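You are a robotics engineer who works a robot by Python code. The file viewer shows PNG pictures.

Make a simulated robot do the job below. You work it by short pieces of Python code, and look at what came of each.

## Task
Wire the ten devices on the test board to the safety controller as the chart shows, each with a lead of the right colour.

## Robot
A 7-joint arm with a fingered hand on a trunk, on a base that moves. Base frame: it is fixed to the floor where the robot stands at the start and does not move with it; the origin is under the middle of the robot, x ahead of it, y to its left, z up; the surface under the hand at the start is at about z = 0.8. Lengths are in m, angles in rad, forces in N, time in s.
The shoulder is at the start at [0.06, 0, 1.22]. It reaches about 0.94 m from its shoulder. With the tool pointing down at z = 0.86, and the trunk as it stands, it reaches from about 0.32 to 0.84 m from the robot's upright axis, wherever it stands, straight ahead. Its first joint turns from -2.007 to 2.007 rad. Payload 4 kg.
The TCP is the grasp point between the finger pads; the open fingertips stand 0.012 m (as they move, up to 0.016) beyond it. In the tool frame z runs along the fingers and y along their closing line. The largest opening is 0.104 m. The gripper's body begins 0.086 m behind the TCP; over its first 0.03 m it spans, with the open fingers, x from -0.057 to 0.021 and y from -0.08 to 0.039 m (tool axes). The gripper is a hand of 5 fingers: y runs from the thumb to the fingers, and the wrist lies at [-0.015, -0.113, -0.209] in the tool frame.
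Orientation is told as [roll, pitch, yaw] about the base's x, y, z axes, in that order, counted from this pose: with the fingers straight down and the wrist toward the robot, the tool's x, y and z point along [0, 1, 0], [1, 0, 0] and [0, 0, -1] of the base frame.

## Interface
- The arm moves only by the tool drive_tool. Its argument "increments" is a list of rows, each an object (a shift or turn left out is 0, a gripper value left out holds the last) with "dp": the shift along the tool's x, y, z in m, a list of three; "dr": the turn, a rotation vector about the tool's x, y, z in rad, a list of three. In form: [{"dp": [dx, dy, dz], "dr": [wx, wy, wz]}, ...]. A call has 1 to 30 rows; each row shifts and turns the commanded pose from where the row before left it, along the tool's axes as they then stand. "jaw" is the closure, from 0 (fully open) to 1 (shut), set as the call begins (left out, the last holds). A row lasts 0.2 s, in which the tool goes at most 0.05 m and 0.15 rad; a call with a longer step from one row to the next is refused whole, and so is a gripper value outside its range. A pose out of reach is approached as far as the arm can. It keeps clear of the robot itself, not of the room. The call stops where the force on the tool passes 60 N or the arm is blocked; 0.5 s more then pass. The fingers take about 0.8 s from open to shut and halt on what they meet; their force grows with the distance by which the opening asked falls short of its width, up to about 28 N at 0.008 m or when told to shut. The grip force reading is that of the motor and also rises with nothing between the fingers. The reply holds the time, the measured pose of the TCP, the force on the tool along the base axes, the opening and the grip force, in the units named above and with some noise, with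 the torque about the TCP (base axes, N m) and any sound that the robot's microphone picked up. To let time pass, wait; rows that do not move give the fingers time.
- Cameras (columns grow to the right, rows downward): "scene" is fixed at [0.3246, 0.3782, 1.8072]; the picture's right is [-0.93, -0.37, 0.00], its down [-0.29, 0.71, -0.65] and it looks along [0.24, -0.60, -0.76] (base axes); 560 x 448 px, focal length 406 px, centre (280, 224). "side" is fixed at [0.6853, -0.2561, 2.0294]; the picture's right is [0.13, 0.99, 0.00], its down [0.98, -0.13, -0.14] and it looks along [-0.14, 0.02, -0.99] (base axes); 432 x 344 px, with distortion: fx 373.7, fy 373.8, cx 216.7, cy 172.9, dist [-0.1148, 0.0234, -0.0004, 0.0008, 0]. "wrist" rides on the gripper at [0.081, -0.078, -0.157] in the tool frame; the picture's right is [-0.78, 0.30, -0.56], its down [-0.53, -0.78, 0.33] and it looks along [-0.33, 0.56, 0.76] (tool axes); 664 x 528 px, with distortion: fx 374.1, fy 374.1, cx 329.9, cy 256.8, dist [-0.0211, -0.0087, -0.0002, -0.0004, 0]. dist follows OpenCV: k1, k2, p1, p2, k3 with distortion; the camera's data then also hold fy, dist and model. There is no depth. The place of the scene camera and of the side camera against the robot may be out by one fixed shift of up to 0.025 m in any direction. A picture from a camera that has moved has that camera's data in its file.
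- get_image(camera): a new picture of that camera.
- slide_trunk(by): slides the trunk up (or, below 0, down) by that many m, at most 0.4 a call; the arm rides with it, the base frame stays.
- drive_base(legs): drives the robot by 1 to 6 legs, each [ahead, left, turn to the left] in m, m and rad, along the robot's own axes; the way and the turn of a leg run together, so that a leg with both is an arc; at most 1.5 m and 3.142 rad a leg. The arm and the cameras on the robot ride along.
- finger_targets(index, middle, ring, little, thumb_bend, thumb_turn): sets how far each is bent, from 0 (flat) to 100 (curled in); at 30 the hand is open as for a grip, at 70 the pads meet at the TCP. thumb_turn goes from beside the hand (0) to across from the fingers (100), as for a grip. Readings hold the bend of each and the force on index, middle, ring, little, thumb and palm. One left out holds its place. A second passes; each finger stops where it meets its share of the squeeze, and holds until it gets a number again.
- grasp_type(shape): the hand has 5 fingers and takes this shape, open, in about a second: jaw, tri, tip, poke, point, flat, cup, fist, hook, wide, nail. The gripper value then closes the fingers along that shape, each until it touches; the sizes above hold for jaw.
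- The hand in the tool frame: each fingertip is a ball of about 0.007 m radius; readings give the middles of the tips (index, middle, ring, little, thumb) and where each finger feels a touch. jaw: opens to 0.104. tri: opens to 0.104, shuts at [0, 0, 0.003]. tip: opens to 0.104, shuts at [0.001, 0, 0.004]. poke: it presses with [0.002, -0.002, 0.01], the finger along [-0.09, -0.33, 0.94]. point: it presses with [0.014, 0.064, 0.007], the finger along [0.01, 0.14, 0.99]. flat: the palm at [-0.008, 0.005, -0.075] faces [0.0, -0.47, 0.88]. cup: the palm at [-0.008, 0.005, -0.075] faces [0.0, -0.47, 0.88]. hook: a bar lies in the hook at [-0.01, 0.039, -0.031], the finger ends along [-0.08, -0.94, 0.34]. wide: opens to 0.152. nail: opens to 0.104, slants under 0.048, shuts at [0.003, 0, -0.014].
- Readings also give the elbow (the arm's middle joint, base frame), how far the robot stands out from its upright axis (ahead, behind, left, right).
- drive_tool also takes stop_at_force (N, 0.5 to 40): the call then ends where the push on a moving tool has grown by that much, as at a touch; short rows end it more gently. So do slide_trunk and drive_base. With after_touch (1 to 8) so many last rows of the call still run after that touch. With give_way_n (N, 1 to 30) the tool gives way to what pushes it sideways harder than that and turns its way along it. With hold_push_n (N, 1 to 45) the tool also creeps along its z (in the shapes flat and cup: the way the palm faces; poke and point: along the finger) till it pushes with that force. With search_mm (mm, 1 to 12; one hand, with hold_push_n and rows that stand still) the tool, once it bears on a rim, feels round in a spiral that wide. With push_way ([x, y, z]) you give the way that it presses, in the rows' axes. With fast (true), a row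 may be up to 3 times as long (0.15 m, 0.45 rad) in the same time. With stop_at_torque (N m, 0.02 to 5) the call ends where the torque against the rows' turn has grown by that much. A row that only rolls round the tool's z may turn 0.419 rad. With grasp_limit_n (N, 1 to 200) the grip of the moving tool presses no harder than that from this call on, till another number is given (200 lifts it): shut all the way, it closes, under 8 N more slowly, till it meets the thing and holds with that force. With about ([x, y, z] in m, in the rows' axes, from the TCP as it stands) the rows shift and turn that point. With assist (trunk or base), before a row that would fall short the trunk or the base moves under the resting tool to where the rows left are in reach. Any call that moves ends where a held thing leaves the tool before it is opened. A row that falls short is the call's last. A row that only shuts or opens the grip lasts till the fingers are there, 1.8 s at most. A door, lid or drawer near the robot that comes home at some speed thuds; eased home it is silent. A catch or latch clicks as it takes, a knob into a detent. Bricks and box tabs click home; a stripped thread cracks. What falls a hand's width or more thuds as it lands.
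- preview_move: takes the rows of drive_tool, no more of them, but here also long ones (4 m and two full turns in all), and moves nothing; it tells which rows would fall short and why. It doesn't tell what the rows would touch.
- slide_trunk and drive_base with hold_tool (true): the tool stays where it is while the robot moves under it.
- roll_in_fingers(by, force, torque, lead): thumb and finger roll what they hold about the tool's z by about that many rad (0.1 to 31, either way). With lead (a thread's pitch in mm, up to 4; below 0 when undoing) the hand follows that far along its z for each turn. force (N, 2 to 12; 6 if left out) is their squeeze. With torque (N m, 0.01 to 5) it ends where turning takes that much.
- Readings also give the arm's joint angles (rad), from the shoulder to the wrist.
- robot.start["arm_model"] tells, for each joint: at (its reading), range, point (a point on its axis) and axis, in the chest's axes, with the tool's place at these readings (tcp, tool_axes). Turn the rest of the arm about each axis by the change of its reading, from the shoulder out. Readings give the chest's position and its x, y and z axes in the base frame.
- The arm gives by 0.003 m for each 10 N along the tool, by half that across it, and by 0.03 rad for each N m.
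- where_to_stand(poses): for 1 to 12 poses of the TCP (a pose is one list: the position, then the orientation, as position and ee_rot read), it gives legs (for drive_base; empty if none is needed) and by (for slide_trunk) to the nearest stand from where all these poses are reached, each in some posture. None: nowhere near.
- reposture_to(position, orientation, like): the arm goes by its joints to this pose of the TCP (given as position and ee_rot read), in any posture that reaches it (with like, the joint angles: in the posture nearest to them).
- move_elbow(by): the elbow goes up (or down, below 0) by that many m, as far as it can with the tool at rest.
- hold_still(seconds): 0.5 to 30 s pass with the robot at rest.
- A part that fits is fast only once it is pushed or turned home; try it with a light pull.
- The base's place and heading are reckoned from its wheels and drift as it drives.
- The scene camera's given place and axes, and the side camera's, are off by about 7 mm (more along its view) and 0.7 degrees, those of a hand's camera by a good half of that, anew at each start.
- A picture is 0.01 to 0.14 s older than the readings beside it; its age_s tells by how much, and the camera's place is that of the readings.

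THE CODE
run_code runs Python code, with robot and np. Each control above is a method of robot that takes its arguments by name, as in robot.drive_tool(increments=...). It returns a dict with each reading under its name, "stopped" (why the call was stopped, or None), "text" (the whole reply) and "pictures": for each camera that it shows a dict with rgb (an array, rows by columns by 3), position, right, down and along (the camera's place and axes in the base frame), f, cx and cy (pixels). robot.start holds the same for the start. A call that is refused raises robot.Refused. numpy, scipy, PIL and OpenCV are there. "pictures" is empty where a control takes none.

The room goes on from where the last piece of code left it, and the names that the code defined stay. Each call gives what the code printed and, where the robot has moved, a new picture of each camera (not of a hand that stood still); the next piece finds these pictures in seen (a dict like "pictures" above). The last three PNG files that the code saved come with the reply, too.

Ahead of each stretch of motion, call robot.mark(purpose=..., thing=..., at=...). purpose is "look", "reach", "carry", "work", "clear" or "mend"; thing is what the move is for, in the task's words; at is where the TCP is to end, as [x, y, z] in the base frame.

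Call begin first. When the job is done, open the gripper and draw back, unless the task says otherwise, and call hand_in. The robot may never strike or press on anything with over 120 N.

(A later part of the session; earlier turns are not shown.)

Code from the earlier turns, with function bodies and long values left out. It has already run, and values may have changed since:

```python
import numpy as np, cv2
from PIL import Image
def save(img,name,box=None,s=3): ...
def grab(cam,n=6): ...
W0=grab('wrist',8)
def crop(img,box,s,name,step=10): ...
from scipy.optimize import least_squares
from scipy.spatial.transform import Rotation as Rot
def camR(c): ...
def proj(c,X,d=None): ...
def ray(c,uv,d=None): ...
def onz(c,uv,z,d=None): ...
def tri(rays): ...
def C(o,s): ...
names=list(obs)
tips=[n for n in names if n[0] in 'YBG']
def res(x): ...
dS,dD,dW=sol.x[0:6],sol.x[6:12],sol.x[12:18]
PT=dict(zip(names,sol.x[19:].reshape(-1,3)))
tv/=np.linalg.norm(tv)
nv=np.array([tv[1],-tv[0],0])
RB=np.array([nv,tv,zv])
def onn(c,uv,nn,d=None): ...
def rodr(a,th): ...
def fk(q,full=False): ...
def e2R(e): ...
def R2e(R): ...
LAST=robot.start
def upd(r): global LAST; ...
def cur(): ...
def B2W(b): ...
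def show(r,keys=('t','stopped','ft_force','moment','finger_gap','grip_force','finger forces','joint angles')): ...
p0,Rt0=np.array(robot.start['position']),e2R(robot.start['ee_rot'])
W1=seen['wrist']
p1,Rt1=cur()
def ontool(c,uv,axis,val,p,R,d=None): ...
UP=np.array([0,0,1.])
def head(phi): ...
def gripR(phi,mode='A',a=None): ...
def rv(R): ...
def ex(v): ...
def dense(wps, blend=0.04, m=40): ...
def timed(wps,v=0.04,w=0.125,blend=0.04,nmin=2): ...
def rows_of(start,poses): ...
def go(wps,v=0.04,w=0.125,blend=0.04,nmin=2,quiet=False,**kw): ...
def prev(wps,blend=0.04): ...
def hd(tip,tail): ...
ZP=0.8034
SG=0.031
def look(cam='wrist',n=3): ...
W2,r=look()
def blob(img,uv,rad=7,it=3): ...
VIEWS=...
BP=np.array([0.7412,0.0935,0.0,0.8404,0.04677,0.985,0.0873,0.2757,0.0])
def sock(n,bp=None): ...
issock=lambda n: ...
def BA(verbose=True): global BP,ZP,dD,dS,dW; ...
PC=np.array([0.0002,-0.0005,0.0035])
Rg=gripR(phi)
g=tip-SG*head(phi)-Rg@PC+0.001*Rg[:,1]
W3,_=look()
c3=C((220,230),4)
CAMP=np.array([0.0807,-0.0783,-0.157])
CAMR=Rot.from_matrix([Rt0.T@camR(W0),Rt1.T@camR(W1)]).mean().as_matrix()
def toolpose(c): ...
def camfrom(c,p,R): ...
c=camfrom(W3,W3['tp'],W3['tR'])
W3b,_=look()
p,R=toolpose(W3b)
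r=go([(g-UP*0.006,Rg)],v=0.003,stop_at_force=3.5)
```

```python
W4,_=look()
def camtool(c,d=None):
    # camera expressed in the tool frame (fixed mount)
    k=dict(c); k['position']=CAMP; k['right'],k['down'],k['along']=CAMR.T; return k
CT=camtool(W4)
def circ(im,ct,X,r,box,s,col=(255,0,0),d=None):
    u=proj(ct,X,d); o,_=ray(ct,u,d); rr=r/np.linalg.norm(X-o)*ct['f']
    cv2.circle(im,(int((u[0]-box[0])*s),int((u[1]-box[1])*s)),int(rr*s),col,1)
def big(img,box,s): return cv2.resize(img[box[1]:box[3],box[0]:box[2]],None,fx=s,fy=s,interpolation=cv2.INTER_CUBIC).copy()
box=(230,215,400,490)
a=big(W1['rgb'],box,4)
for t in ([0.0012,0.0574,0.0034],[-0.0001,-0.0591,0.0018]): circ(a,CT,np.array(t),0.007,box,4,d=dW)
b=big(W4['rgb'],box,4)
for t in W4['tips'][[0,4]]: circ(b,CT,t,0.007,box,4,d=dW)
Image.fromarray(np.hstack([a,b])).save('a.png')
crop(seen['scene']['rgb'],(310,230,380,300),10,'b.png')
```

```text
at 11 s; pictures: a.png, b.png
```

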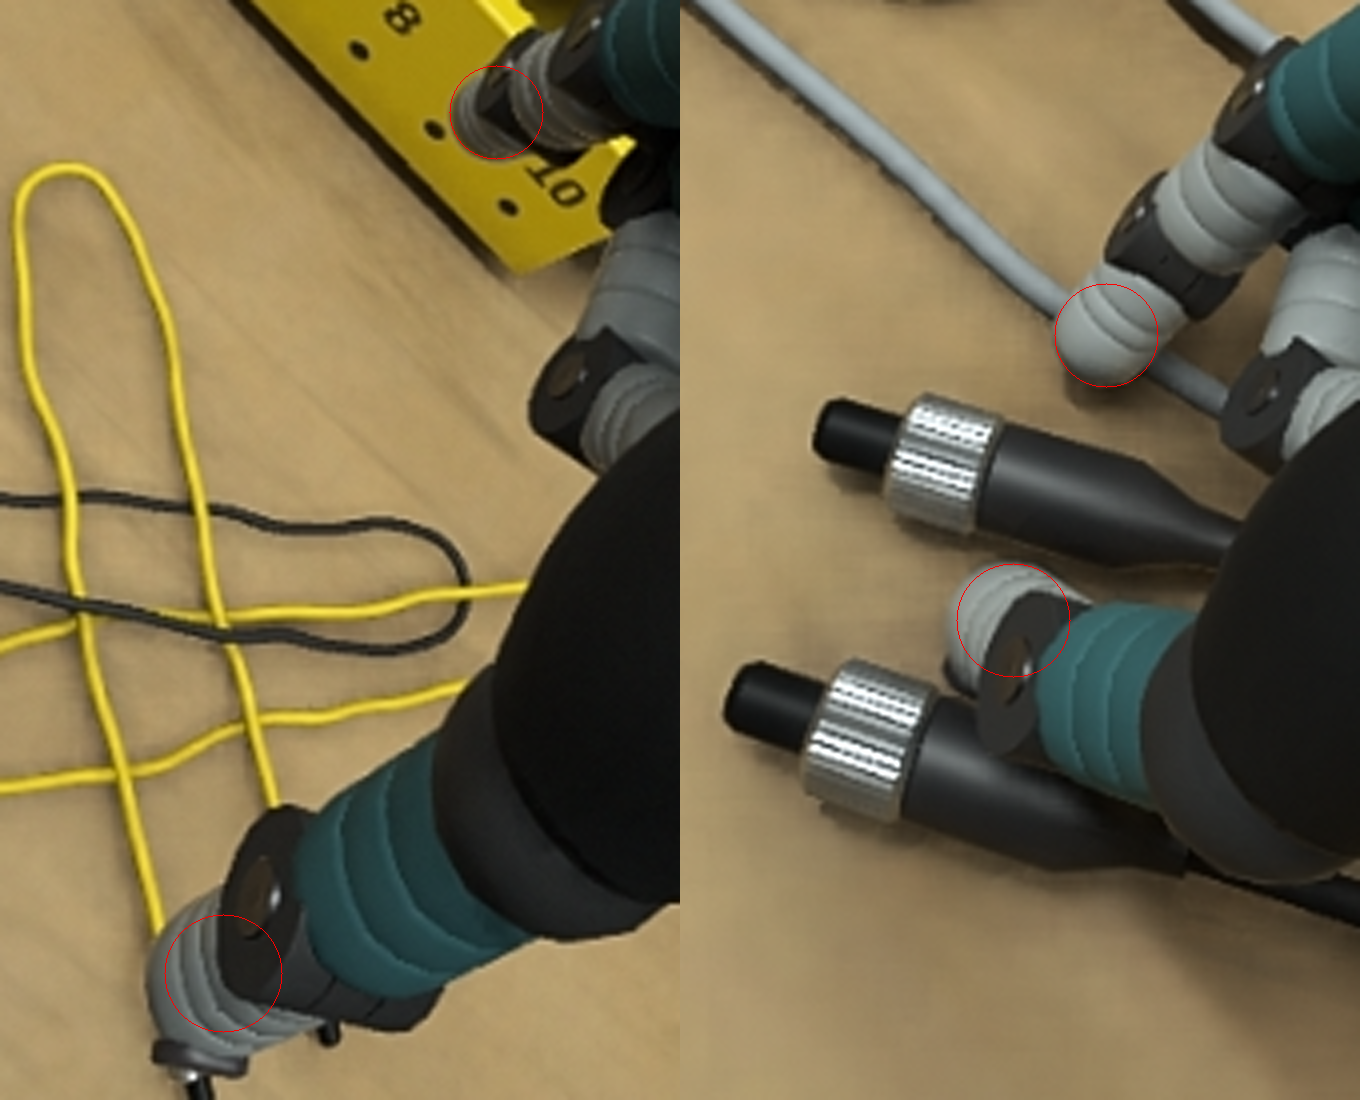

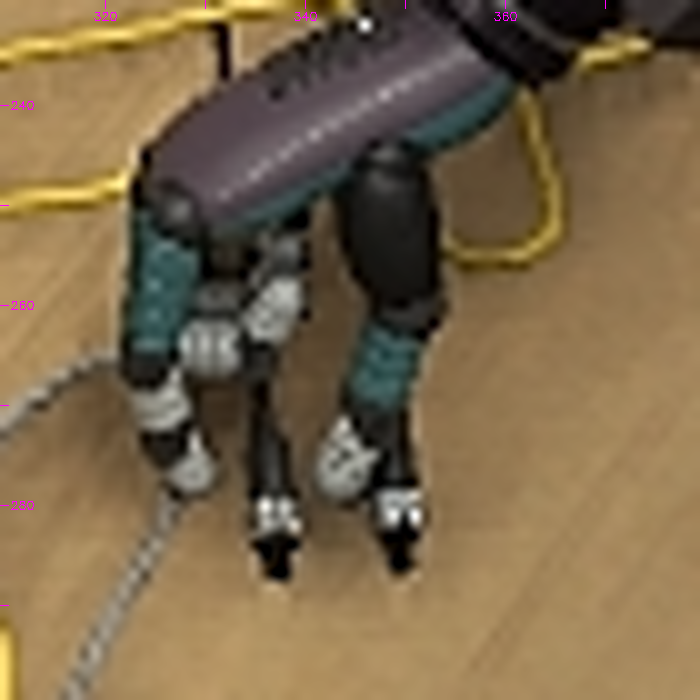

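```python
p,R=cur()
r=go([(p-UP*0.001,Rg)],jaw=0.815,nmin=3)
r=go([(g-UP*0.004,Rg)],v=0.003,stop_at_force=3.0)
print(r['fingertips'])
W5,_=look(); crop(W5['rgb'],(220,230,420,430),4,'a.png')
```

```text
rows 3 err mm [-0.6  0.2  0.5] deg 0.24
TCP(board) [ 0.4638 -0.1653  0.8138] {'t': 11.7, 'stopped': None, 'ft_force': [0.4, 0.7, 4.3], 'moment': [0.03, 0.03, -0.01], 'finger_gap': 0.0179, 'grip_force': 5.0, 'finger forces': [6.7, 0.1, 0.0, 0.0, 6.4, 0.0], 'joint angles': [1.038, 1.388, 0.094, 1.232, 0.752, 1.073, -1.735]}
rows 6 err mm [ 0.8 -0.7  8.5] deg 0.63
TCP(board) [ 0.4653 -0.1652  0.8124] {'t': 12.8, 'stopped': "stopped in row 3: the force on the tool changed by as much as was asked; the commanded pose now lies on the row's line, as far along as the tool got", 'ft_force': [1.0, -0.6, 1.5], 'moment': [-0.01, 0.04, -0.01], 'finger_gap': 0.015, 'grip_force': 7.9, 'finger forces': [4.8, 0.0, 0.1, 0.1, 5.4, 0.1], 'joint angles': [1.037, 1.391, 0.096, 1.232, 0.752, 1.068, -1.735]}
[[0.0013, 0.0132, 0.0036], [-0.0081, -0.0037, -0.0558], [-0.025, -0.0059, -0.063], [-0.036, -0.0057, -0.0683], [0.001, -0.0117, 0.0013]]
at 13 s; pictures: scene, wrist, side, a.png
```

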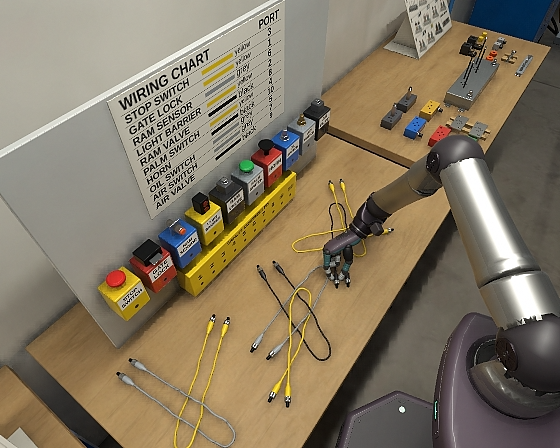

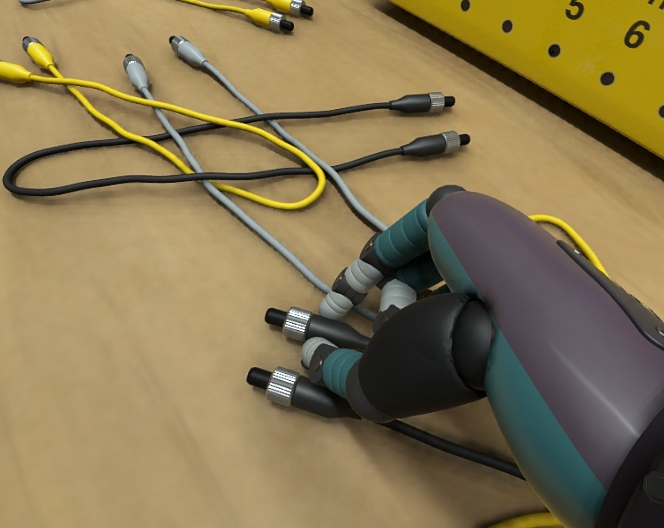

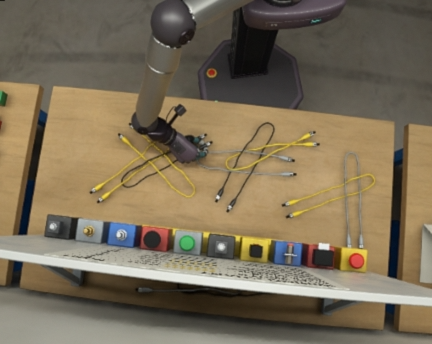

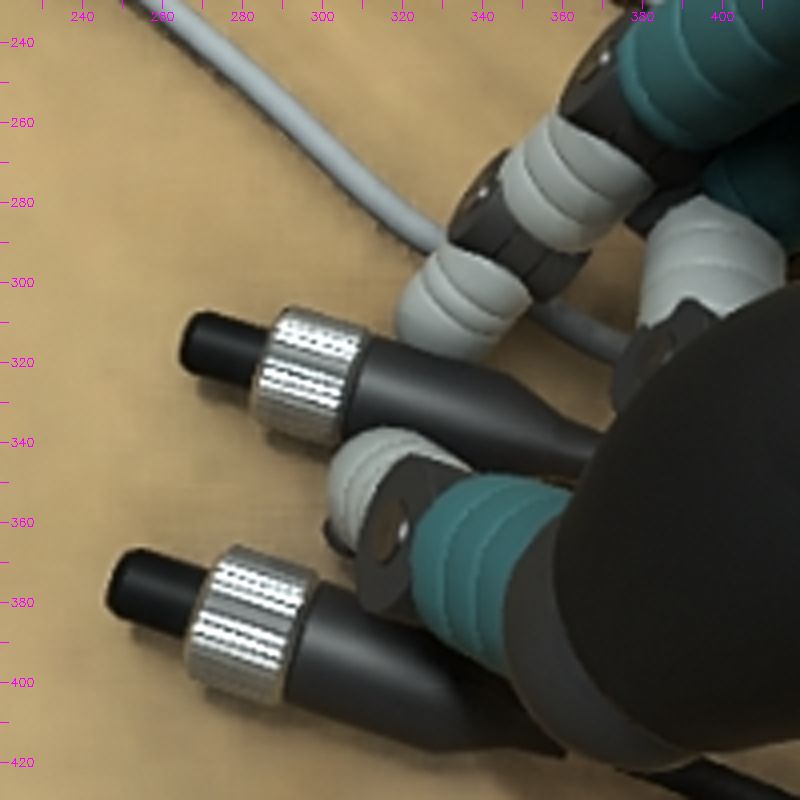

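```python
r=upd(robot.drive_tool(increments=[dict(dp=[0,0,0])],jaw=1.0)); print(r['text'])
W6,_=look()
p,R=cur()
robot.mark(purpose='carry',thing='black lead to port 10',at=list(sock('p10')-0.02*nv))
r=go([(p+UP*0.045,R)],v=0.02); print(r['fingertips'])
W7,_=look(); box=(240,270,400,400)
Image.fromarray(np.hstack([big(W6['rgb'],box,4),big(W7['rgb'],box,4)])).save('a.png')
```

```text
t: 13.9
position: [0.4111, -0.2734, 0.8129]
ee_rot: [0.572, 0.008, 0.367]
ft_force: [0.9, 0.6, 2.6]
mean force: [-0.58, -0.21, 1.97]
moment: [-0.02, -0.01, -0.01]
finger_gap: 0.0117
grip_force: 28.6
shape: tip
bend: [67.0, 100.0, 100.0, 100.0, 66.0, 100.0]
finger forces: [23.2, 0.1, 0.0, 0.0, 23.3, 0.1]
fingertips: [[0.0009, 0.0111, 0.003], [-0.0073, -0.0016, -0.0588], [-0.0249, -0.0042, -0.0658], [-0.0363, -0.0053, -0.0706], [0.0007, -0.0103, 0.0022]]
touch: [[-0.0001, 0.0078, 0.0044], -, -, -, [-0.0004, -0.0058, 0.0045]]
joint angles: [1.038, 1.389, 0.096, 1.232, 0.752, 1.07, -1.735]
elbow: [0.236, -0.2978, 1.2836]
joints allow a turn about the tool's z of: [3.665, -1.222]
trunk travel left (down, up): [-0.801, 0.189]
robot x, y, heading: [0.0015, 0.0028, -0.003]
stands out: [0.474, 0.276, 0.276, 0.49]
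chest position: [0.0004, -0.0009, 1.2206]
chest axes: [[1.0, 0.0, -0.001], [0.0, 1.0, 0.0011], [0.001, -0.0011, 1.0]]
rows 5 err mm [-0.4  0.8 -2.9] deg 0.58
TCP(board) [ 0.465 -0.164  0.855] {'t': 15.5, 'stopped': None, 'ft_force': [0.2, -0.3, -0.2], 'moment': [0.02, -0.01, 0.0], 'finger_gap': 0.0115, 'grip_force': 27.9, 'finger forces': [23.8, 0.0, 0.0, 0.1, 23.3, 0.0], 'joint angles': [1.04, 1.281, 0.099, 1.306, 0.738, 1.094, -1.705]}
[[0.0009, 0.0111, 0.003], [-0.0073, -0.0016, -0.0588], [-0.0249, -0.0042, -0.0658], [-0.0369, -0.0061, -0.0714], [0.0007, -0.0103, 0.0022]]
at 16 s; pictures: scene, wrist, side, a.png
```

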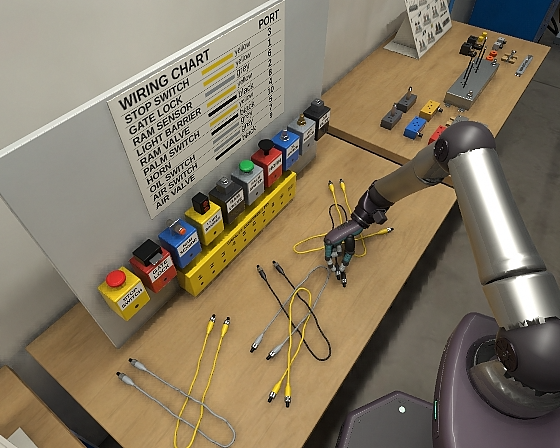

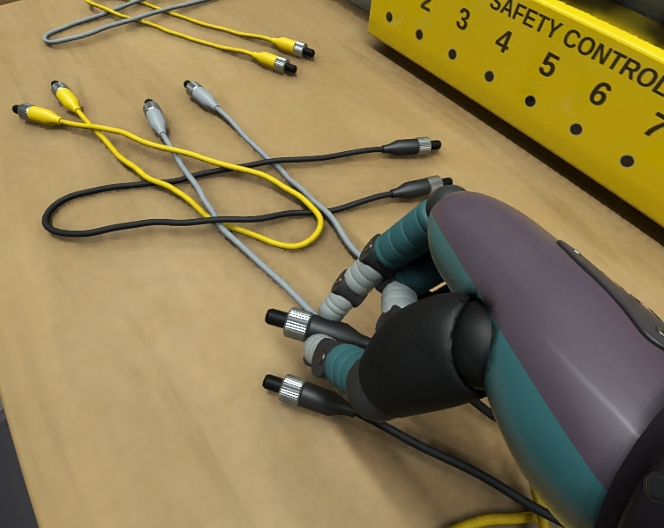

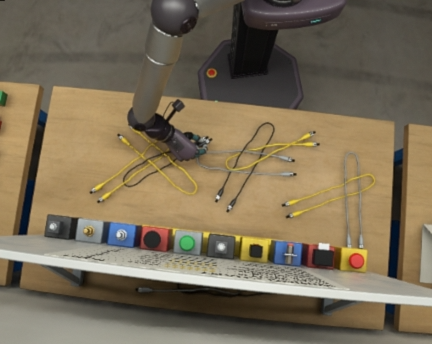

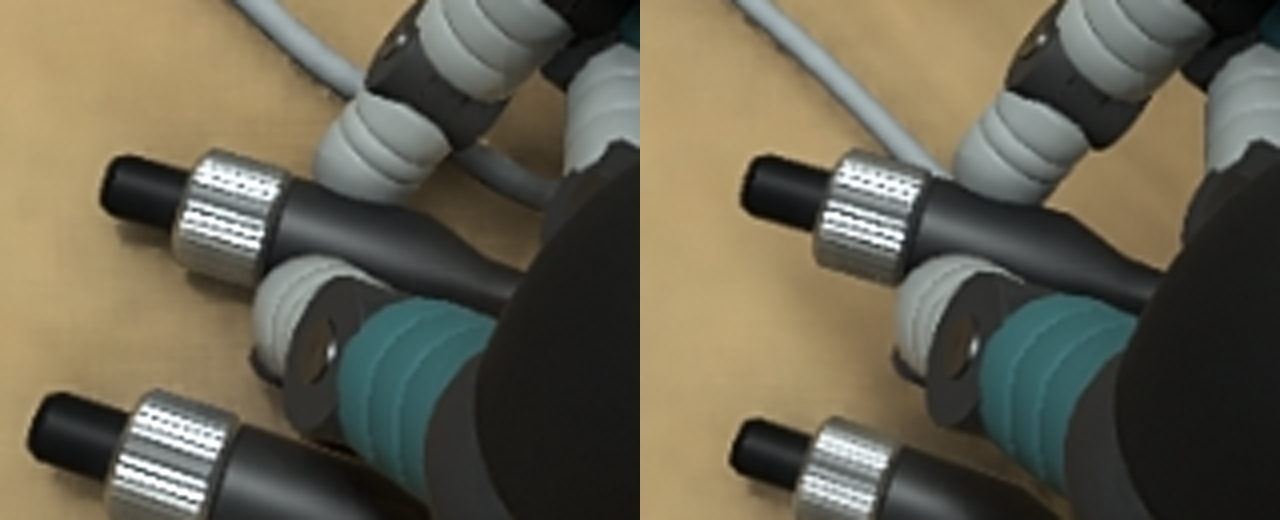

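```python
a=np.radians(33); dA=np.array([np.cos(a),0,np.sin(a)])
TIP=np.array([0.0008,0.0004,0.005])+0.031*dA
R0=gripR(0); tgt=sock('p10')-0.02*nv-R0@TIP+UP*0.003
r=go([(B2W([0.56,-0.23,0.90]),gripR(65)),(tgt,R0)],blend=0.1)
print(r['elbow'],r['fingertips'],r.get('touch'))
W8,_=look(); crop(W8['rgb'],(130,180,430,430),3,'a.png')
```

```text
rows 20 err mm [-0.   0.4  1.4] deg 0.51
TCP(board) [ 0.6883 -0.3243  0.8502] {'t': 21.4, 'stopped': 'stopped in row 20: the held thing left the tool; the commanded pose is now the measured one', 'ft_force': [1.1, 0.4, -0.7], 'moment': [0.0, 0.0, -0.02], 'finger_gap': 0.0, 'grip_force': 0.0, 'finger forces': [0.0, 0.0, 0.0, 0.1, 0.0, 0.0], 'joint angles': [0.288, 1.482, -0.689, 1.162, 2.88, 0.009, -1.03]}
[0.3941, -0.0988, 1.253] [[0.0009, 0.009, 0.0047], [-0.0088, -0.0039, -0.0473], [-0.0249, -0.0066, -0.056], [-0.0359, -0.0088, -0.0626], [-0.0002, -0.0058, 0.0026]] None
at 22 s; pictures: scene, wrist, side, a.png
```

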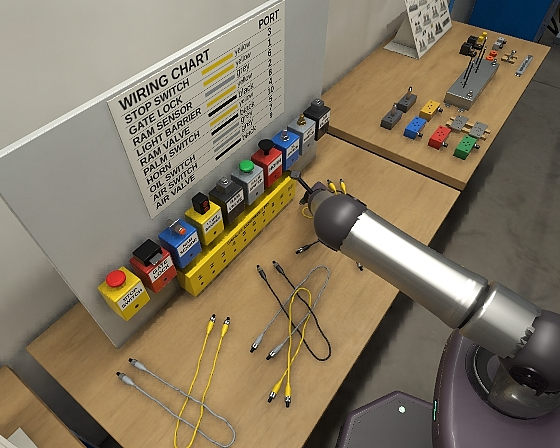

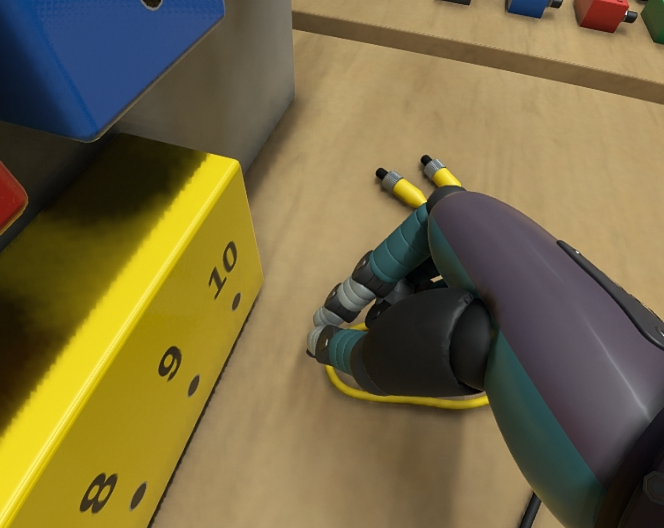

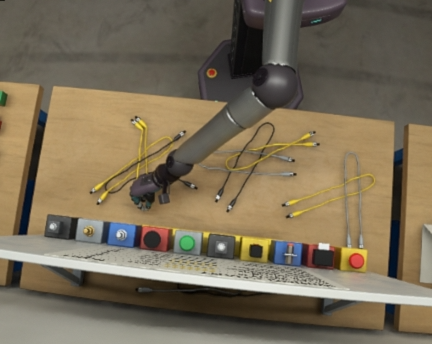

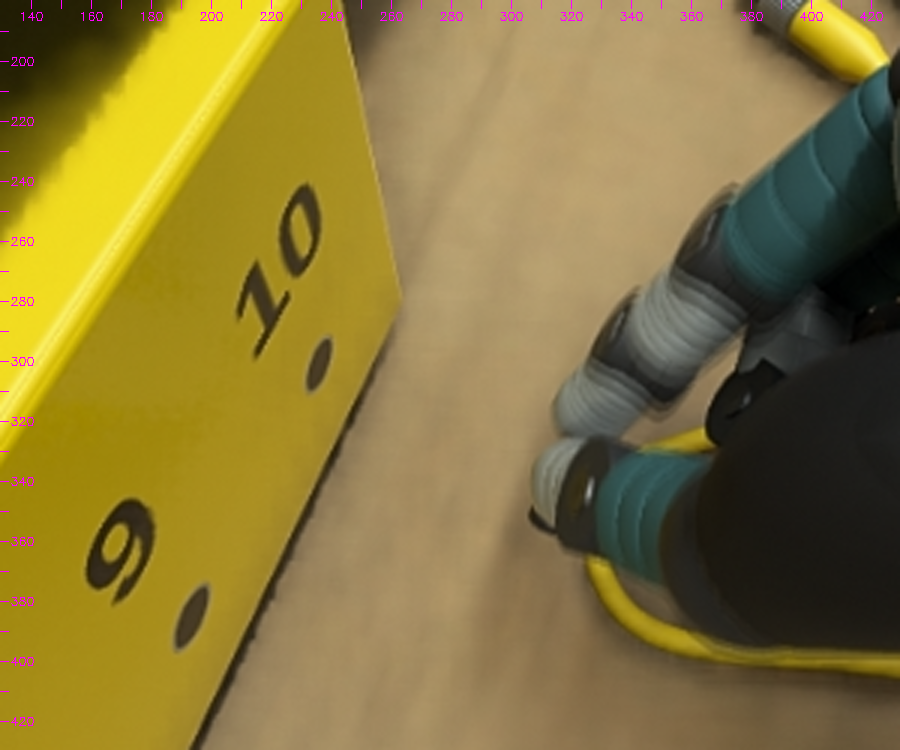

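```python
print(LAST['text'])
def ortho(c,d,nr,tr,res=0.001,z=None,grid=0.05):
    z=ZP if z is None else z
    ns=np.arange(nr[1],nr[0],-res); ts=np.arange(tr[1],tr[0],-res)
    N,T=np.meshgrid(ns,ts,indexing='ij'); X=N[...,None]*nv+T[...,None]*tv+z*UP
    uv=proj(c,X.reshape(-1,3),d).reshape(N.shape+(2,))-0.5
    im=cv2.remap(c['rgb'],uv[...,0].astype(np.float32),uv[...,1].astype(np.float32),cv2.INTER_CUBIC)
    for n in np.arange(np.ceil(nr[0]/grid),nr[1]/grid)*grid:
        y=int((nr[1]-n)/res); cv2.line(im,(0,y),(10,y),(255,0,255),1); cv2.putText(im,'%.2f'%n,(12,y+4),0,0.4,(255,0,255),1)
        for t in np.arange(np.ceil(tr[0]/grid),tr[1]/grid)*grid: cv2.circle(im,(int((tr[1]-t)/res),y),1,(255,0,255),-1)
    for t in np.arange(np.ceil(tr[0]/grid),tr[1]/grid)*grid:
        x=int((tr[1]-t)/res); cv2.putText(im,'%.2f'%t,(x-14,im.shape[0]-6),0,0.38,(255,0,255),1)
    return im
def top(nr=(0.28,0.78),tr=(-0.70,0.48),res=0.001,name='a.png',both=False):
    global Dn,Sn
    Dn=grab('side',5); im=ortho(Dn,dD,nr,tr,res)
    if both: Sn=grab('scene',5); im=np.vstack([im,ortho(Sn,dS,nr,tr,res)])
    Image.fromarray(im).save(name)
top(tr=(-0.62,0.05),res=0.0008,both=True)
```

```text
t: 21.4
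position: [0.5884, -0.4824, 0.8502]
ee_rot: [0.584, 0.004, -1.817]
ft_force: [1.1, 0.4, -0.7]
moment: [0.0, 0.0, -0.02]
finger_gap: 0.0
grip_force: 0.0
shape: tip
bend: [67.0, 93.0, 95.0, 96.0, 70.0, 100.0]
finger forces: [0.0, 0.0, 0.0, 0.1, 0.0, 0.0]
fingertips: [[0.0009, 0.009, 0.0047], [-0.0088, -0.0039, -0.0473], [-0.0249, -0.0066, -0.056], [-0.0359, -0.0088, -0.0626], [-0.0002, -0.0058, 0.0026]]
joint angles: [0.288, 1.482, -0.689, 1.162, 2.88, 0.009, -1.03]
elbow: [0.3941, -0.0988, 1.253]
joints allow a turn about the tool's z of: [1.571, -0.349]
trunk travel left (down, up): [-0.802, 0.188]
robot x, y, heading: [0.0015, 0.0028, -0.003]
stands out: [0.604, 0.276, 0.276, 0.519]
chest position: [0.0022, -0.0001, 1.2219]
chest axes: [[1.0, 0.0, -0.0019], [0.0, 1.0, 0.0005], [0.0019, -0.0005, 1.0]]
stopped in row 20: the held thing left the tool; the commanded pose is now the measured one
at 22 s; pictures: a.png
```

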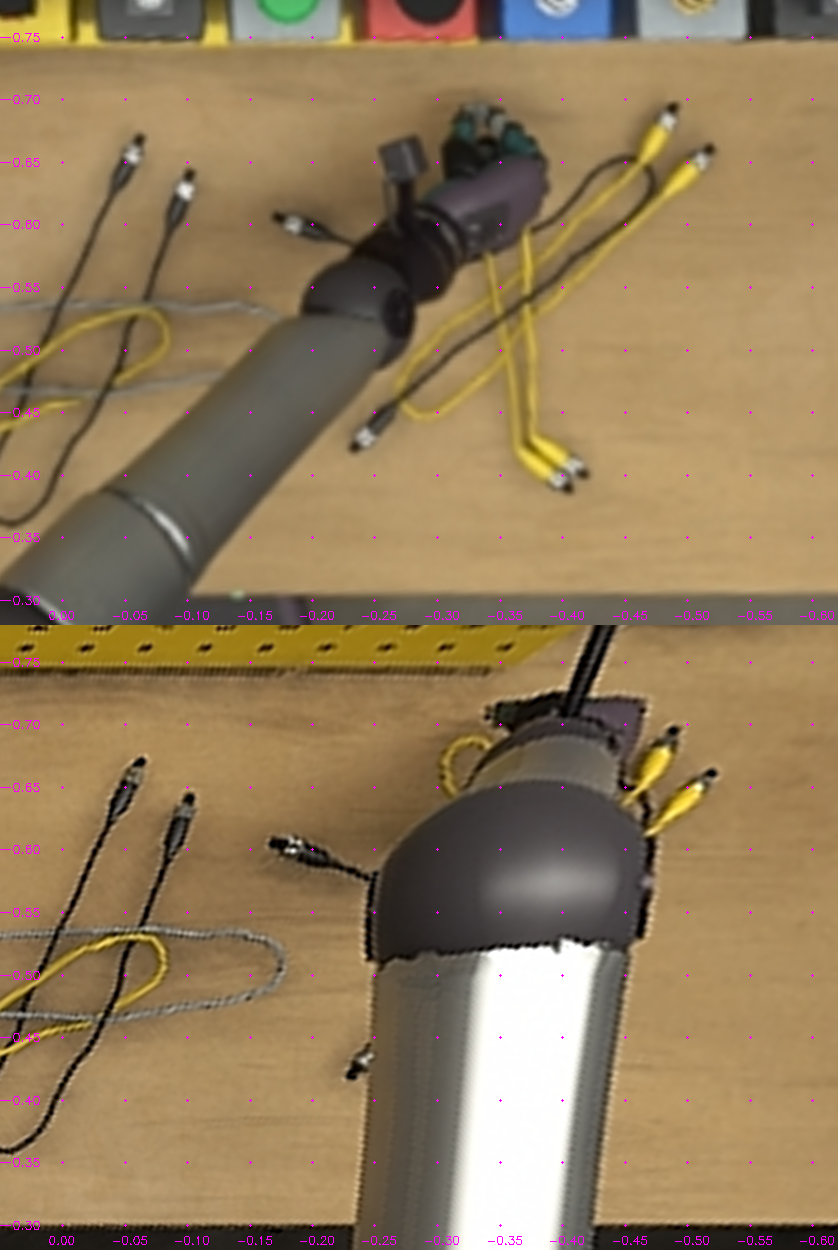

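```python
from scipy.optimize import minimize
from scipy.ndimage import gaussian_filter, map_coordinates
DIM=np.array([0.0043,0.0112,0.0080,0.0235,0.0072,0.0410,0.0030,0.0560])  # r_tip,s1,r_nut,s2,r_body,s3,r_tail,s4
def contour(c,d,tip,ax,dim=None,parts=(0,1,2,3)):
    r1,s1,r2,s2,r3,s3,r4,s4=DIM if dim is None else dim
    o,_=ray(c,(c['cx'],c['cy']),d); v=tip-0.02*ax-o; e1=np.cross(ax,v); e1/=np.linalg.norm(e1); e2=np.cross(e1,ax); 
    if e2@v<0: e2=-e2      # e2 points away from the camera
    X=[];T=[];lab=[]
    def side(sa,ra,sb,rb,n,l):
        for f in np.linspace(0,1,n):
            s=sa+(sb-sa)*f; r=ra+(rb-ra)*f
            for sg in (1,-1):
                X.append(tip-s*ax+sg*r*e1); T.append(-ax*(sb-sa)+sg*e1*(rb-ra)); lab.append(l)
    vv=v/np.linalg.norm(v); ca=ax@vv; k=abs(ca)/np.sqrt(1-ca*ca)
    if 0 in parts:
        hi=s1-0.001-(max(0,np.sqrt(r2**2-r1**2)*k) if ca>0 else 0)
        if hi>0.003: side(0.002,r1,hi,r1,6,0)
        sg=-1 if ca<0 else 1
        for th in np.linspace(-0.9,0.9,7):
            w=-np.sign(ca)*-1*np.cos(th)*e2*(-1 if ca>0 else 1)
            w=np.cos(th)*e2*(1 if ca<0 else -1)+np.sin(th)*e1; tw=-np.sin(th)*e2*(1 if ca<0 else -1)+np.cos(th)*e1
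            X.append(tip+(r1-0.0007)*w); T.append(tw); lab.append(0)
    if 1 in parts: side(s1+0.0015,r2,s2-0.0015,r2,7,1)
    if 2 in parts: side(s2+0.002,r3,s3-0.001,r3,8,2)
    if 3 in parts: side(s3+0.001,r3-(r3-r4)*0.001/(s4-s3),s4-0.001,r4+(r3-r4)*0.001/(s4-s3),7,3)
    for key,s,r in ((4,s1,r1*0.8),(5,s2,r3)):
        if (key==4 and 0 in parts) or (key==5 and 1 in parts):
            rr=(r2 if (key==4)==(ca>0) else (r1 if key==4 else r3))
            for y in np.linspace(-r*0.8,r*0.8,7):
                th=np.arcsin(y/rr); X.append(tip-s*ax+rr*(-np.cos(th)*e2+np.sin(th)*e1)); T.append(np.sin(th)*e2+np.cos(th)*e1); lab.append(key)
    X=np.array(X);T=np.array(T);T/=np.linalg.norm(T,axis=1)[:,None]
    u=proj(c,np.vstack([X,X+T*1e-4]),d); t=u[len(X):]-u[:len(X)]; t/=np.linalg.norm(t,axis=1)[:,None]
    return u[:len(X)],np.c_[-t[:,1],t[:,0]],np.array(lab)
def grads(img,sg):
    f=np.sqrt(img.astype(float)+8)*8; 
    return [gaussian_filter(f[...,k],sg,order=(0,1)) for k in range(3)],[gaussian_filter(f[...,k],sg,order=(1,0)) for k in range(3)]
def escore(G,u,nn):
    co=[u[:,1]-0.5,u[:,0]-0.5]
    g=np.array([map_coordinates(G[0][k],co,order=3,prefilter=False,mode='nearest')*nn[:,0]+map_coordinates(G[1][k],co,order=3,prefilter=False,mode='nearest')*nn[:,1] for k in range(3)])
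    m=np.sqrt((g**2).sum(0)+2*(g[0]-g[2])**2); return np.log1p(m/10)
def drawplug(im,box,s,c,d,tip,ax,dim=None,parts=(0,1,2,3),col=(255,0,0)):
    u,_,_=contour(c,d,tip,ax,dim,parts)
    for x,y in u: cv2.circle(im,(int((x-box[0])*s),int((y-box[1])*s)),1,col,-1)
def fit(c,d,f,x0,sig,parts=(0,1,2,3),scales=(2.0,1.0,0.6),prior=0.0,keep=None):
    x=np.zeros(len(x0))
    for sg in scales:
        G=grads(c['rgb'],sg)
        def cost(y):
            tip,ax,dim=f(x0+y*sig); u,nn,l=contour(c,d,tip,ax,dim,parts); e=escore(G,u,nn)
            if keep is not None: e=e*keep(u)
            return -e.mean()+np.sum(prior*y*y)
        s=minimize(cost,x,method='Powell',bounds=[(a-1.5*sg,a+1.5*sg) for a in x],options=dict(xtol=0.01,ftol=1e-5)); 
        s=minimize(cost,s.x if s.fun<cost(x) else x,method='Nelder-Mead',options=dict(initial_simplex=np.vstack([s.x,s.x+0.4*sg*np.eye(len(x))]),xatol=0.01,fatol=1e-5)); x=s.x
    return x0+x*sig,-s.fun
# dimensions from the neighbouring plug in W5 (fully seen), distance as given by ZP
tp=onz(W5,c3(112,582),ZP,dW); b=RB@tp
f=lambda x:(B2W([x[0],x[1],ZP]),head(x[2]),x[3:])
x,sc=fit(W5,dW,f,np.r_[b[0],b[1],124,DIM],np.r_[0.0005,0.0005,1,0.0003*np.ones(8)],prior=0.001,scales=(1.5,1.0,0.6)); print(x.round(4),sc)
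box=(230,280,400,440); im=big(W5['rgb'],box,5); drawplug(im,box,5,W5,dW,*f(x)); 
b=RB@PT['BR1']; x2,sc=fit(W0,dW,f,np.r_[b[0],b[1],125,DIM],np.r_[0.0007,0.0007,1,0.0003*np.ones(8)],prior=0.001,scales=(1.0,0.6)); print(x2.round(4),sc)
box=(115,305,200,385); im2=big(W0['rgb'],box,10); drawplug(im2,box,10,W0,dW,*f(x2))
Image.fromarray(np.hstack([im,im2])).save('a.png')
```

```text
[ 4.222000e-01 -1.571000e-01  1.250986e+02  4.100000e-03  1.140000e-02
  7.900000e-03  2.260000e-02  7.000000e-03  4.080000e-02  2.700000e-03
  5.590000e-02] 0.8835845603868169
[ 4.439000e-01 -1.378000e-01  1.252846e+02  4.000000e-03  1.150000e-02
  8.000000e-03  2.260000e-02  7.000000e-03  4.090000e-02  2.700000e-03
  5.590000e-02] 1.264774322523014
at 22 s; pictures: a.png
```

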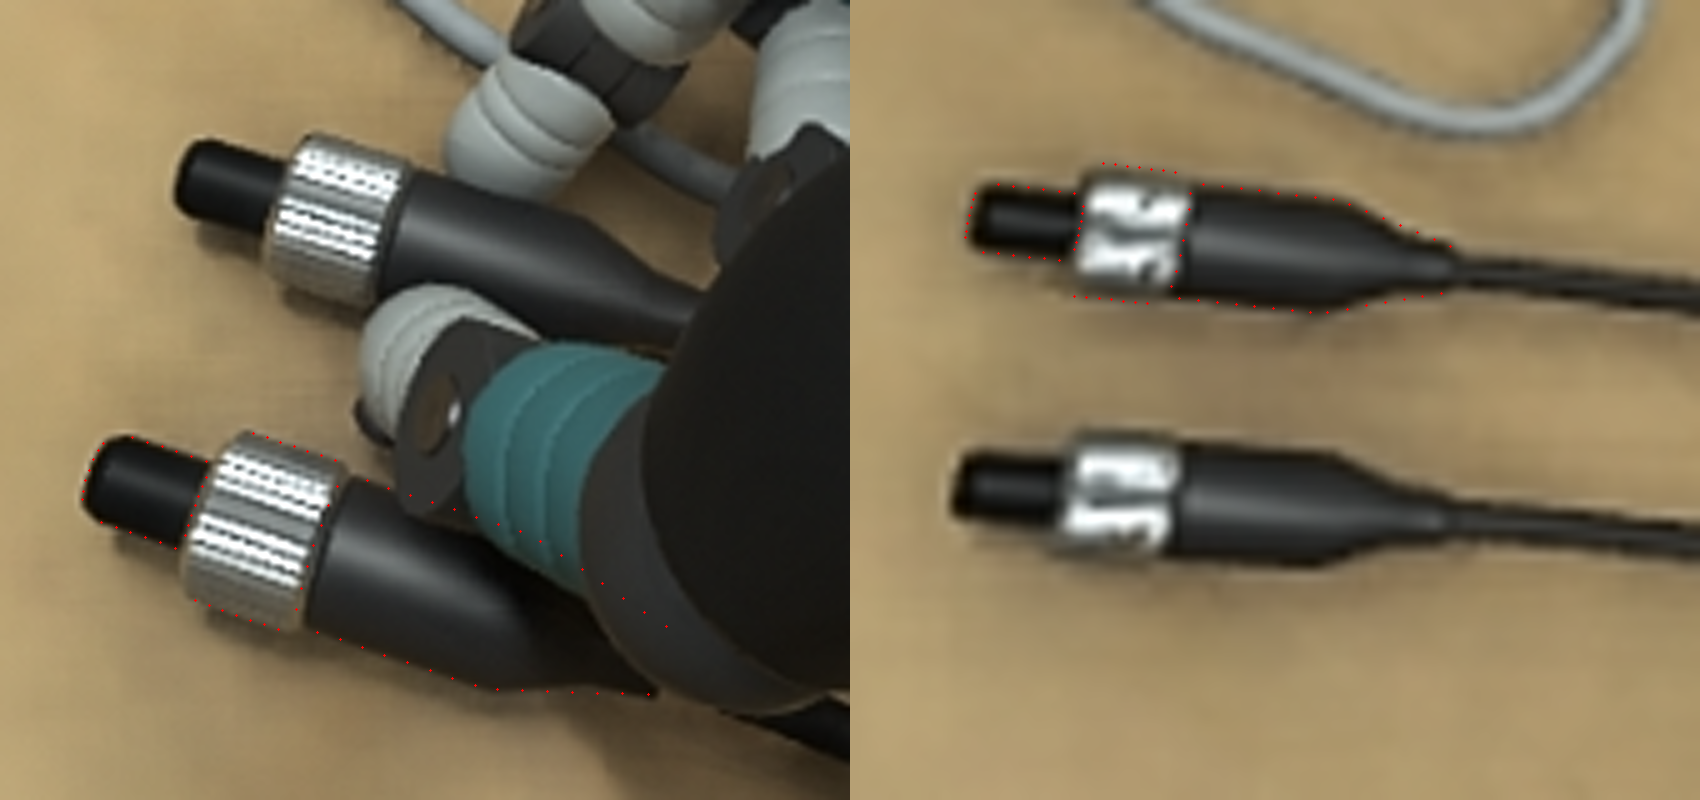

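```python
DIM=np.array([0.0040,0.0114,0.0080,0.0226,0.0070,0.0409,0.0027,0.0560])
def frameT(mode):
    R=gripR(0,mode); return R.T@nv,R.T@tv,R.T@UP     # forward, left, up of the plug in the tool frame
def heldfit(c,mode='A',name='a.png',x0=None,keep=None,parts=(0,1,2)):
    F,Lf,U=frameT(mode); pc=(c['tips'][0]+c['tips'][4])/2; ct=camtool(c)
    def f(x):  # x: grip distance from tip, left, up at pinch, yaw, pitch
        ax=F+np.radians(x[3])*Lf+np.radians(x[4])*U; ax/=np.linalg.norm(ax); return pc+x[1]*Lf+x[2]*U+x[0]*ax,ax,DIM
    ui,ut=proj(ct,c['tips'][0],dW),proj(ct,c['tips'][4],dW)
    kp=keep or (lambda u:(np.linalg.norm(u-ut,axis=1)>18)&(np.linalg.norm(u-ui,axis=1)>9)&~((u[:,0]>ut[0])&(u[:,1]>ut[1]-19)))
    best=None
    for s0 in ([0.028,0.031,0.034] if x0 is None else [x0[0]]):
      for u0 in ([-0.003,0.002] if x0 is None else [x0[2]]):
        x,sc=fit(ct,dW,f,np.array([s0,0,u0,0,0.]),np.array([0.0008,0.0005,0.0015,1.5,2.0]),parts=parts,prior=np.array([0,0.006,0.0005,0.004,0.002]),keep=kp)
        if best is None or sc>best[1]: best=(x,sc)
    x,sc=best; tip,ax,_=f(x)
    print('held: s %.1f left %.1f up %.1f mm, yaw %.1f pitch %.1f deg, score %.2f'%(x[0]*1e3,x[1]*1e3,x[2]*1e3,x[3],x[4],sc))
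    return tip,ax,x
tipT,axT,x=heldfit(W7)
box=(240,280,380,380); im=big(W7['rgb'],box,5); drawplug(im,box,5,camtool(W7),dW,tipT,axT,parts=(0,1,2)); Image.fromarray(im).save('a.png')
```

```text
held: s 31.7 left -0.3 up -3.6 mm, yaw 0.4 pitch -1.5 deg, score 1.04
at 22 s; pictures: a.png
```

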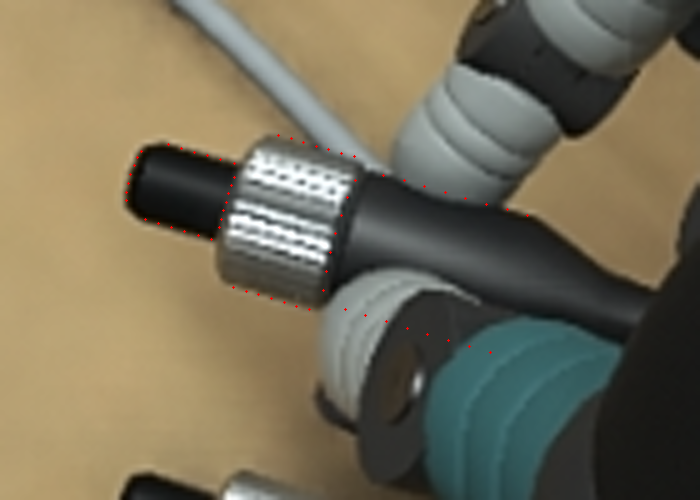

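```python
def avgcam(c):
    p,R=toolpose(c); p=(p+c['tp'])/2; R=R@ex(rv(R.T@c['tR'])/2); k=camfrom(c,p,R); k['ap'],k['aR']=p,R; return k
SOCKS=['p%d'%i for i in range(1,11)]+['d%d'%i for i in range(1,11)]
def ellipse_pts(c,d,n,r=0.0045):
    th=np.linspace(0,2*np.pi,24,endpoint=False); X=sock(n)+r*(np.cos(th)[:,None]*tv+np.sin(th)[:,None]*UP); T=-np.sin(th)[:,None]*tv+np.cos(th)[:,None]*UP
    u=proj(c,X,d); t=proj(c,X+1e-4*T,d)-u; t/=np.linalg.norm(t,axis=1)[:,None]; nn=np.c_[t[:,1],-t[:,0]]
    ce=proj(c,sock(n),d); nn*=np.sign(((u-ce)*nn).sum(1))[:,None]; return ce,u,nn
def findsocks(c,which=None,rad=10,thr=0.9):
    G=grads(c['rgb'],0.8); out={}; H,Wd=c['rgb'].shape[:2]
    gg=[np.mean(G[0],0),np.mean(G[1],0)]
    for n in (which or SOCKS):
        o,_=ray(c,(330,257),dW)
        if (sock(n)-o)@c['along']<0.03 or (sock(n)-o)@c['along']<0.55*np.linalg.norm(sock(n)-o): continue
        ce,u,nn=ellipse_pts(c,dW,n)
        if not(12<ce[0]<Wd-12 and 12<ce[1]<H-12): continue
        def sc(s,k=1.0):
            w=ce+(u-ce)*k+s-0.5; co=[w[:,1],w[:,0]]
            g=map_coordinates(gg[0],co,order=1,mode='nearest')*nn[:,0]+map_coordinates(gg[1],co,order=1,mode='nearest')*nn[:,1]
            return np.mean(np.sign(g)*np.sqrt(np.abs(g)))
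        grid=[(sc(np.array([a,b])),a,b) for a in np.arange(-rad,rad+1) for b in np.arange(-rad,rad+1)]
        _,a,b=max(grid); s=minimize(lambda x:-sc(x[:2],x[2]),[a,b,1.0],method='Nelder-Mead',options=dict(initial_simplex=np.array([[a,b,1],[a+.5,b,1],[a,b+.5,1],[a,b,1.05]]),xatol=0.01))
        if -s.fun>thr: out[n]=(tuple(ce+s.x[:2]),round(-s.fun,2),s.x[:2].round(1),round(s.x[2],2))
    return out
W9=avgcam(look()[0]); 
for nm,c in (('W9',W9),('W4',avgcam(W4)),('W7',avgcam(W7))): print(nm,{k:v[1:] for k,v in findsocks(c).items()})
```

```text
W9 {'p8': (np.float64(3.28), array([ 3.2, -2.8]), np.float64(1.03)), 'p9': (np.float64(3.24), array([ 3.3, -3.1]), np.float64(1.01)), 'p10': (np.float64(3.23), array([ 2.9, -3.2]), np.float64(1.01))}
W4 {'p3': (np.float64(3.87), array([-0.3, -2.9]), np.float64(1.02)), 'p4': (np.float64(3.92), array([-0. , -2.7]), np.float64(1.01)), 'p5': (np.float64(4.3), array([ 0.3, -2.7]), np.float64(1.01)), 'p6': (np.float64(3.92), array([ 0.6, -2.5]), np.float64(1.03))}
W7 {'p1': (np.float64(3.85), array([-0.5, -2.7]), np.float64(1.0)), 'p2': (np.float64(3.89), array([-0.3, -2.7]), np.float64(1.02)), 'p3': (np.float64(3.94), array([-0.4, -2.4]), np.float64(1.02)), 'p4': (np.float64(3.9), array([-0.1, -2.3]), np.float64(1.01)), 'p5': (np.float64(4.26), array([-0. , -2.3]), np.float64(1.01)), 'p6': (np.float64(3.96), array([ 0.1, -2.1]), np.float64(1.02)), 'p7': (np.float64(3.92), array([ 0.3, -2. ]), np.float64(1.03))}
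at 22 s; pictures: none, as the robot has not moved
```

```python
def BA(verbose=True):
    global dS,dD,dW,BP,ZP
    free=[n for n in names if not issock(n)]; wv=[v for v in VIEWS if v['k']=='W']
    def unpack(x): return dict(S=x[0:6],D=x[6:12],W=x[12:18]),x[18],x[19:28],dict(zip(free,x[28:28+3*len(free)].reshape(-1,3))),x[28+3*len(free):].reshape(-1,6)
    def res(x,per=False):
        dd,zp,bp,X,e=unpack(x); r=[];j=0;pv=[]
        for v in VIEWS:
            d=dd[v['k']]; r0=len(r)
            if v['k']=='W':
                for ft,uv,sg in v.get('tips',[]): r+=list((proj(camtool(v['c']),ft,d)-uv)/sg)
                d=d+e[j]; r+=list(e[j,:3]/0.001)+list(e[j,3:]/0.002); j+=1
            ns=list(v['o'])
            if ns:
                Y=np.array([sock(n,bp) if issock(n) else X[n] for n in ns]); sg=np.array([0.2 if issock(n) and v['k']=='W' else (0.3 if issock(n) else 0.7) for n in ns])
                r+=list(((proj(v['c'],Y,d)-np.array([v['o'][n] for n in ns]))/sg[:,None]).ravel())
            pv.append(np.sqrt(np.mean(np.square(r[r0:]))))
        if per: return np.round(pv,2)
        r+=[(X[n][2]-zp)/0.0007 for n in tips]
        r+=list(x[0:3]/0.015)+list(x[3:6]/0.012)+list(x[6:9]/0.015)+list(x[9:12]/0.012)+list(x[12:15]/0.004)+list(x[15:18]/0.007)+[bp[8]/0.002]
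        return np.array(r)
    x0=np.r_[dS,dD,dW,ZP,BP,np.array([PT[n] for n in free]).ravel(),np.zeros(6*len(wv))]
    s=least_squares(res,x0,loss='soft_l1',f_scale=2.0,x_scale=0.001)
    dd,ZP,BP,X,e=unpack(s.x); dS,dD,dW=dd['S'],dd['D'],dd['W']; PT.update(X)
    if verbose:
        print('rms',res(s.x,True),'\ndW',dW.round(4),'dS',dS.round(4),'dD',dD.round(4),'\nZP',round(ZP,4),'BP',BP.round(5)); print((e[-5:]*1e3).round(1))
def addview(c,which=None):
    o={k:v[0] for k,v in findsocks(c,which,thr=1.5).items()}; VIEWS.append(dict(c=c,k='W',o=o)); return o
VIEWS[3]['c']=avgcam(W2); VIEWS[3]['tips'].append((np.array([0.0012,0.0574,0.0034]),(354.2,243.0),1.0))
for c in (avgcam(W4),avgcam(W7),W9): addview(c)
BA()
def tablefit(c,d,n,t,phi,wide=False,parts=(0,1,2,3),keep=None):
    f=lambda x:(B2W([x[0],x[1],ZP]),head(x[2]),DIM)
    o,_=ray(c,(c['cx'],c['cy']),d); px=np.linalg.norm(B2W([n,t,ZP])-o)/c['f']
    G=grads(c['rgb'],1.2); cand=[]; rg=(0.006 if wide else 0.003); st=max(px*1.5,0.001)
    for a in np.arange(-rg,rg+1e-6,st):
        for b in np.arange(-rg,rg+1e-6,st):
            for e in ((-8,-4,0,4,8) if wide else (-3,0,3)):
                u,nn,l=contour(c,d,*f([n+a,t+b,phi+e]),parts); s=escore(G,u,nn)
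                if keep is not None: s=s*keep(u)
                cand.append((s.mean(),n+a,t+b,phi+e))
    x,sc=fit(c,d,f,np.array(max(cand)[1:]),np.array([px,px,np.degrees(px/0.035)]),parts=parts,scales=(1.0,0.6),keep=keep)
    return x,sc
Dn=grab('side',6);Sn=grab('scene',6)
print(tablefit(Dn,dD,0.607,-0.168,72,True),tablefit(Sn,dS,0.605,-0.168,72,True))
```

```text
rms [0.28 0.25 0.42 0.46 0.16 0.32 0.27] 
dW [-0.0014 -0.0024  0.0047 -0.002   0.0013  0.0021] dS [ 0.0062 -0.0028  0.0156 -0.0081 -0.0021 -0.0018] dD [-0.0058 -0.0021  0.011   0.0019 -0.0041  0.0014] 
ZP 0.8088 BP [ 7.4006e-01  8.8730e-02 -6.2000e-04  8.4559e-01  4.6030e-02  9.8787e-01
  8.5990e-02  2.6881e-01 -1.7000e-04]
[[ 0.5  0.2 -0.1 -0.2  0.4  0.8]
 [-0.5 -0.5 -0.4  1.1 -0.5 -0.7]
 [ 0.2  0.   0.4 -0.4  0.2  0.3]
 [ 0.   0.3 -0.  -0.9  0.3 -0.1]
 [-0.3  0.4  0.1 -0.2 -0.   0.2]]
(array([ 0.60612294, -0.16899448, 69.92028009]), np.float64(0.9174036401790912)) (array([ 0.60566789, -0.16752364, 69.93437954]), np.float64(1.256966279497159))
at 22 s; pictures: none, as the robot has not moved
```

```python
DIM*=0.994
def grasp_pose(n,t,phi,mode='A',s=SG):
    R=gripR(phi,mode); return B2W([n,t,ZP])-s*head(phi)-R@PC,R
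def hover_of(g,R,mode='A',h=0.04): return g+UP*h-R[:,1]*0.25*h
PL=np.array([0.606,-0.168,70.]); g,Rg=grasp_pose(*PL)
robot.mark(purpose='mend',thing='dropped plug of the black lead',at=list(g))
r=go([(B2W([0.65,-0.27,0.885]),gripR(28)),(hover_of(g,Rg),Rg)],jaw=0.76,blend=0.1)
def hoverlook(PL,mode='A',wide=False):
    global Wh
    Wh=avgcam(look()[0]); ct=camtool(Wh); ut=proj(ct,Wh['tips'][4],dW); ui=proj(ct,Wh['tips'][0],dW)
    keep=lambda u:(np.linalg.norm(u-ut,axis=1)>18)&(np.linalg.norm(u-ui,axis=1)>13)&~((u[:,0]>ut[0])&(u[:,1]>ut[1]-17)&(u[:,1]<ut[1]+45))&(u[:,0]<362)
    x,sc=tablefit(Wh,dW,*PL,wide=wide,keep=keep); print('plug',x.round(4),'score %.2f'%sc,'shift',((x-PL)*[1e3,1e3,1]).round(1))
    box=(220,250,420,420); im=big(Wh['rgb'],box,4); drawplug(im,box,4,Wh,dW,B2W([x[0],x[1],ZP]),head(x[2]))
    g,R=grasp_pose(*x,mode)
    for k in (0,4): circ(im,Wh,g+R@Wh['tips'][k],0.0075,box,4,(0,255,0),dW)
    Image.fromarray(im).save('a.png'); return x
PL=hoverlook(PL)
```

```text
rows 12 err mm [-0.8  1.2  1.6] deg 0.35
TCP(board) [ 0.5849 -0.1946  0.8532] {'t': 24.7, 'stopped': None, 'ft_force': [0.4, -0.6, 0.5], 'moment': [0.03, -0.01, 0.01], 'finger_gap': 0.025, 'grip_force': 0.0, 'finger forces': [0.0, 0.0, 0.1, 0.0, 0.0, 0.1], 'joint angles': [0.375, 1.435, -0.757, 1.489, 2.215, 1.166, -1.449]}
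plug [ 0.6068 -0.1687 69.009 ] score 0.88 shift [ 0.8 -0.7 -1. ]
at 25 s; pictures: scene, wrist, side, a.png
```

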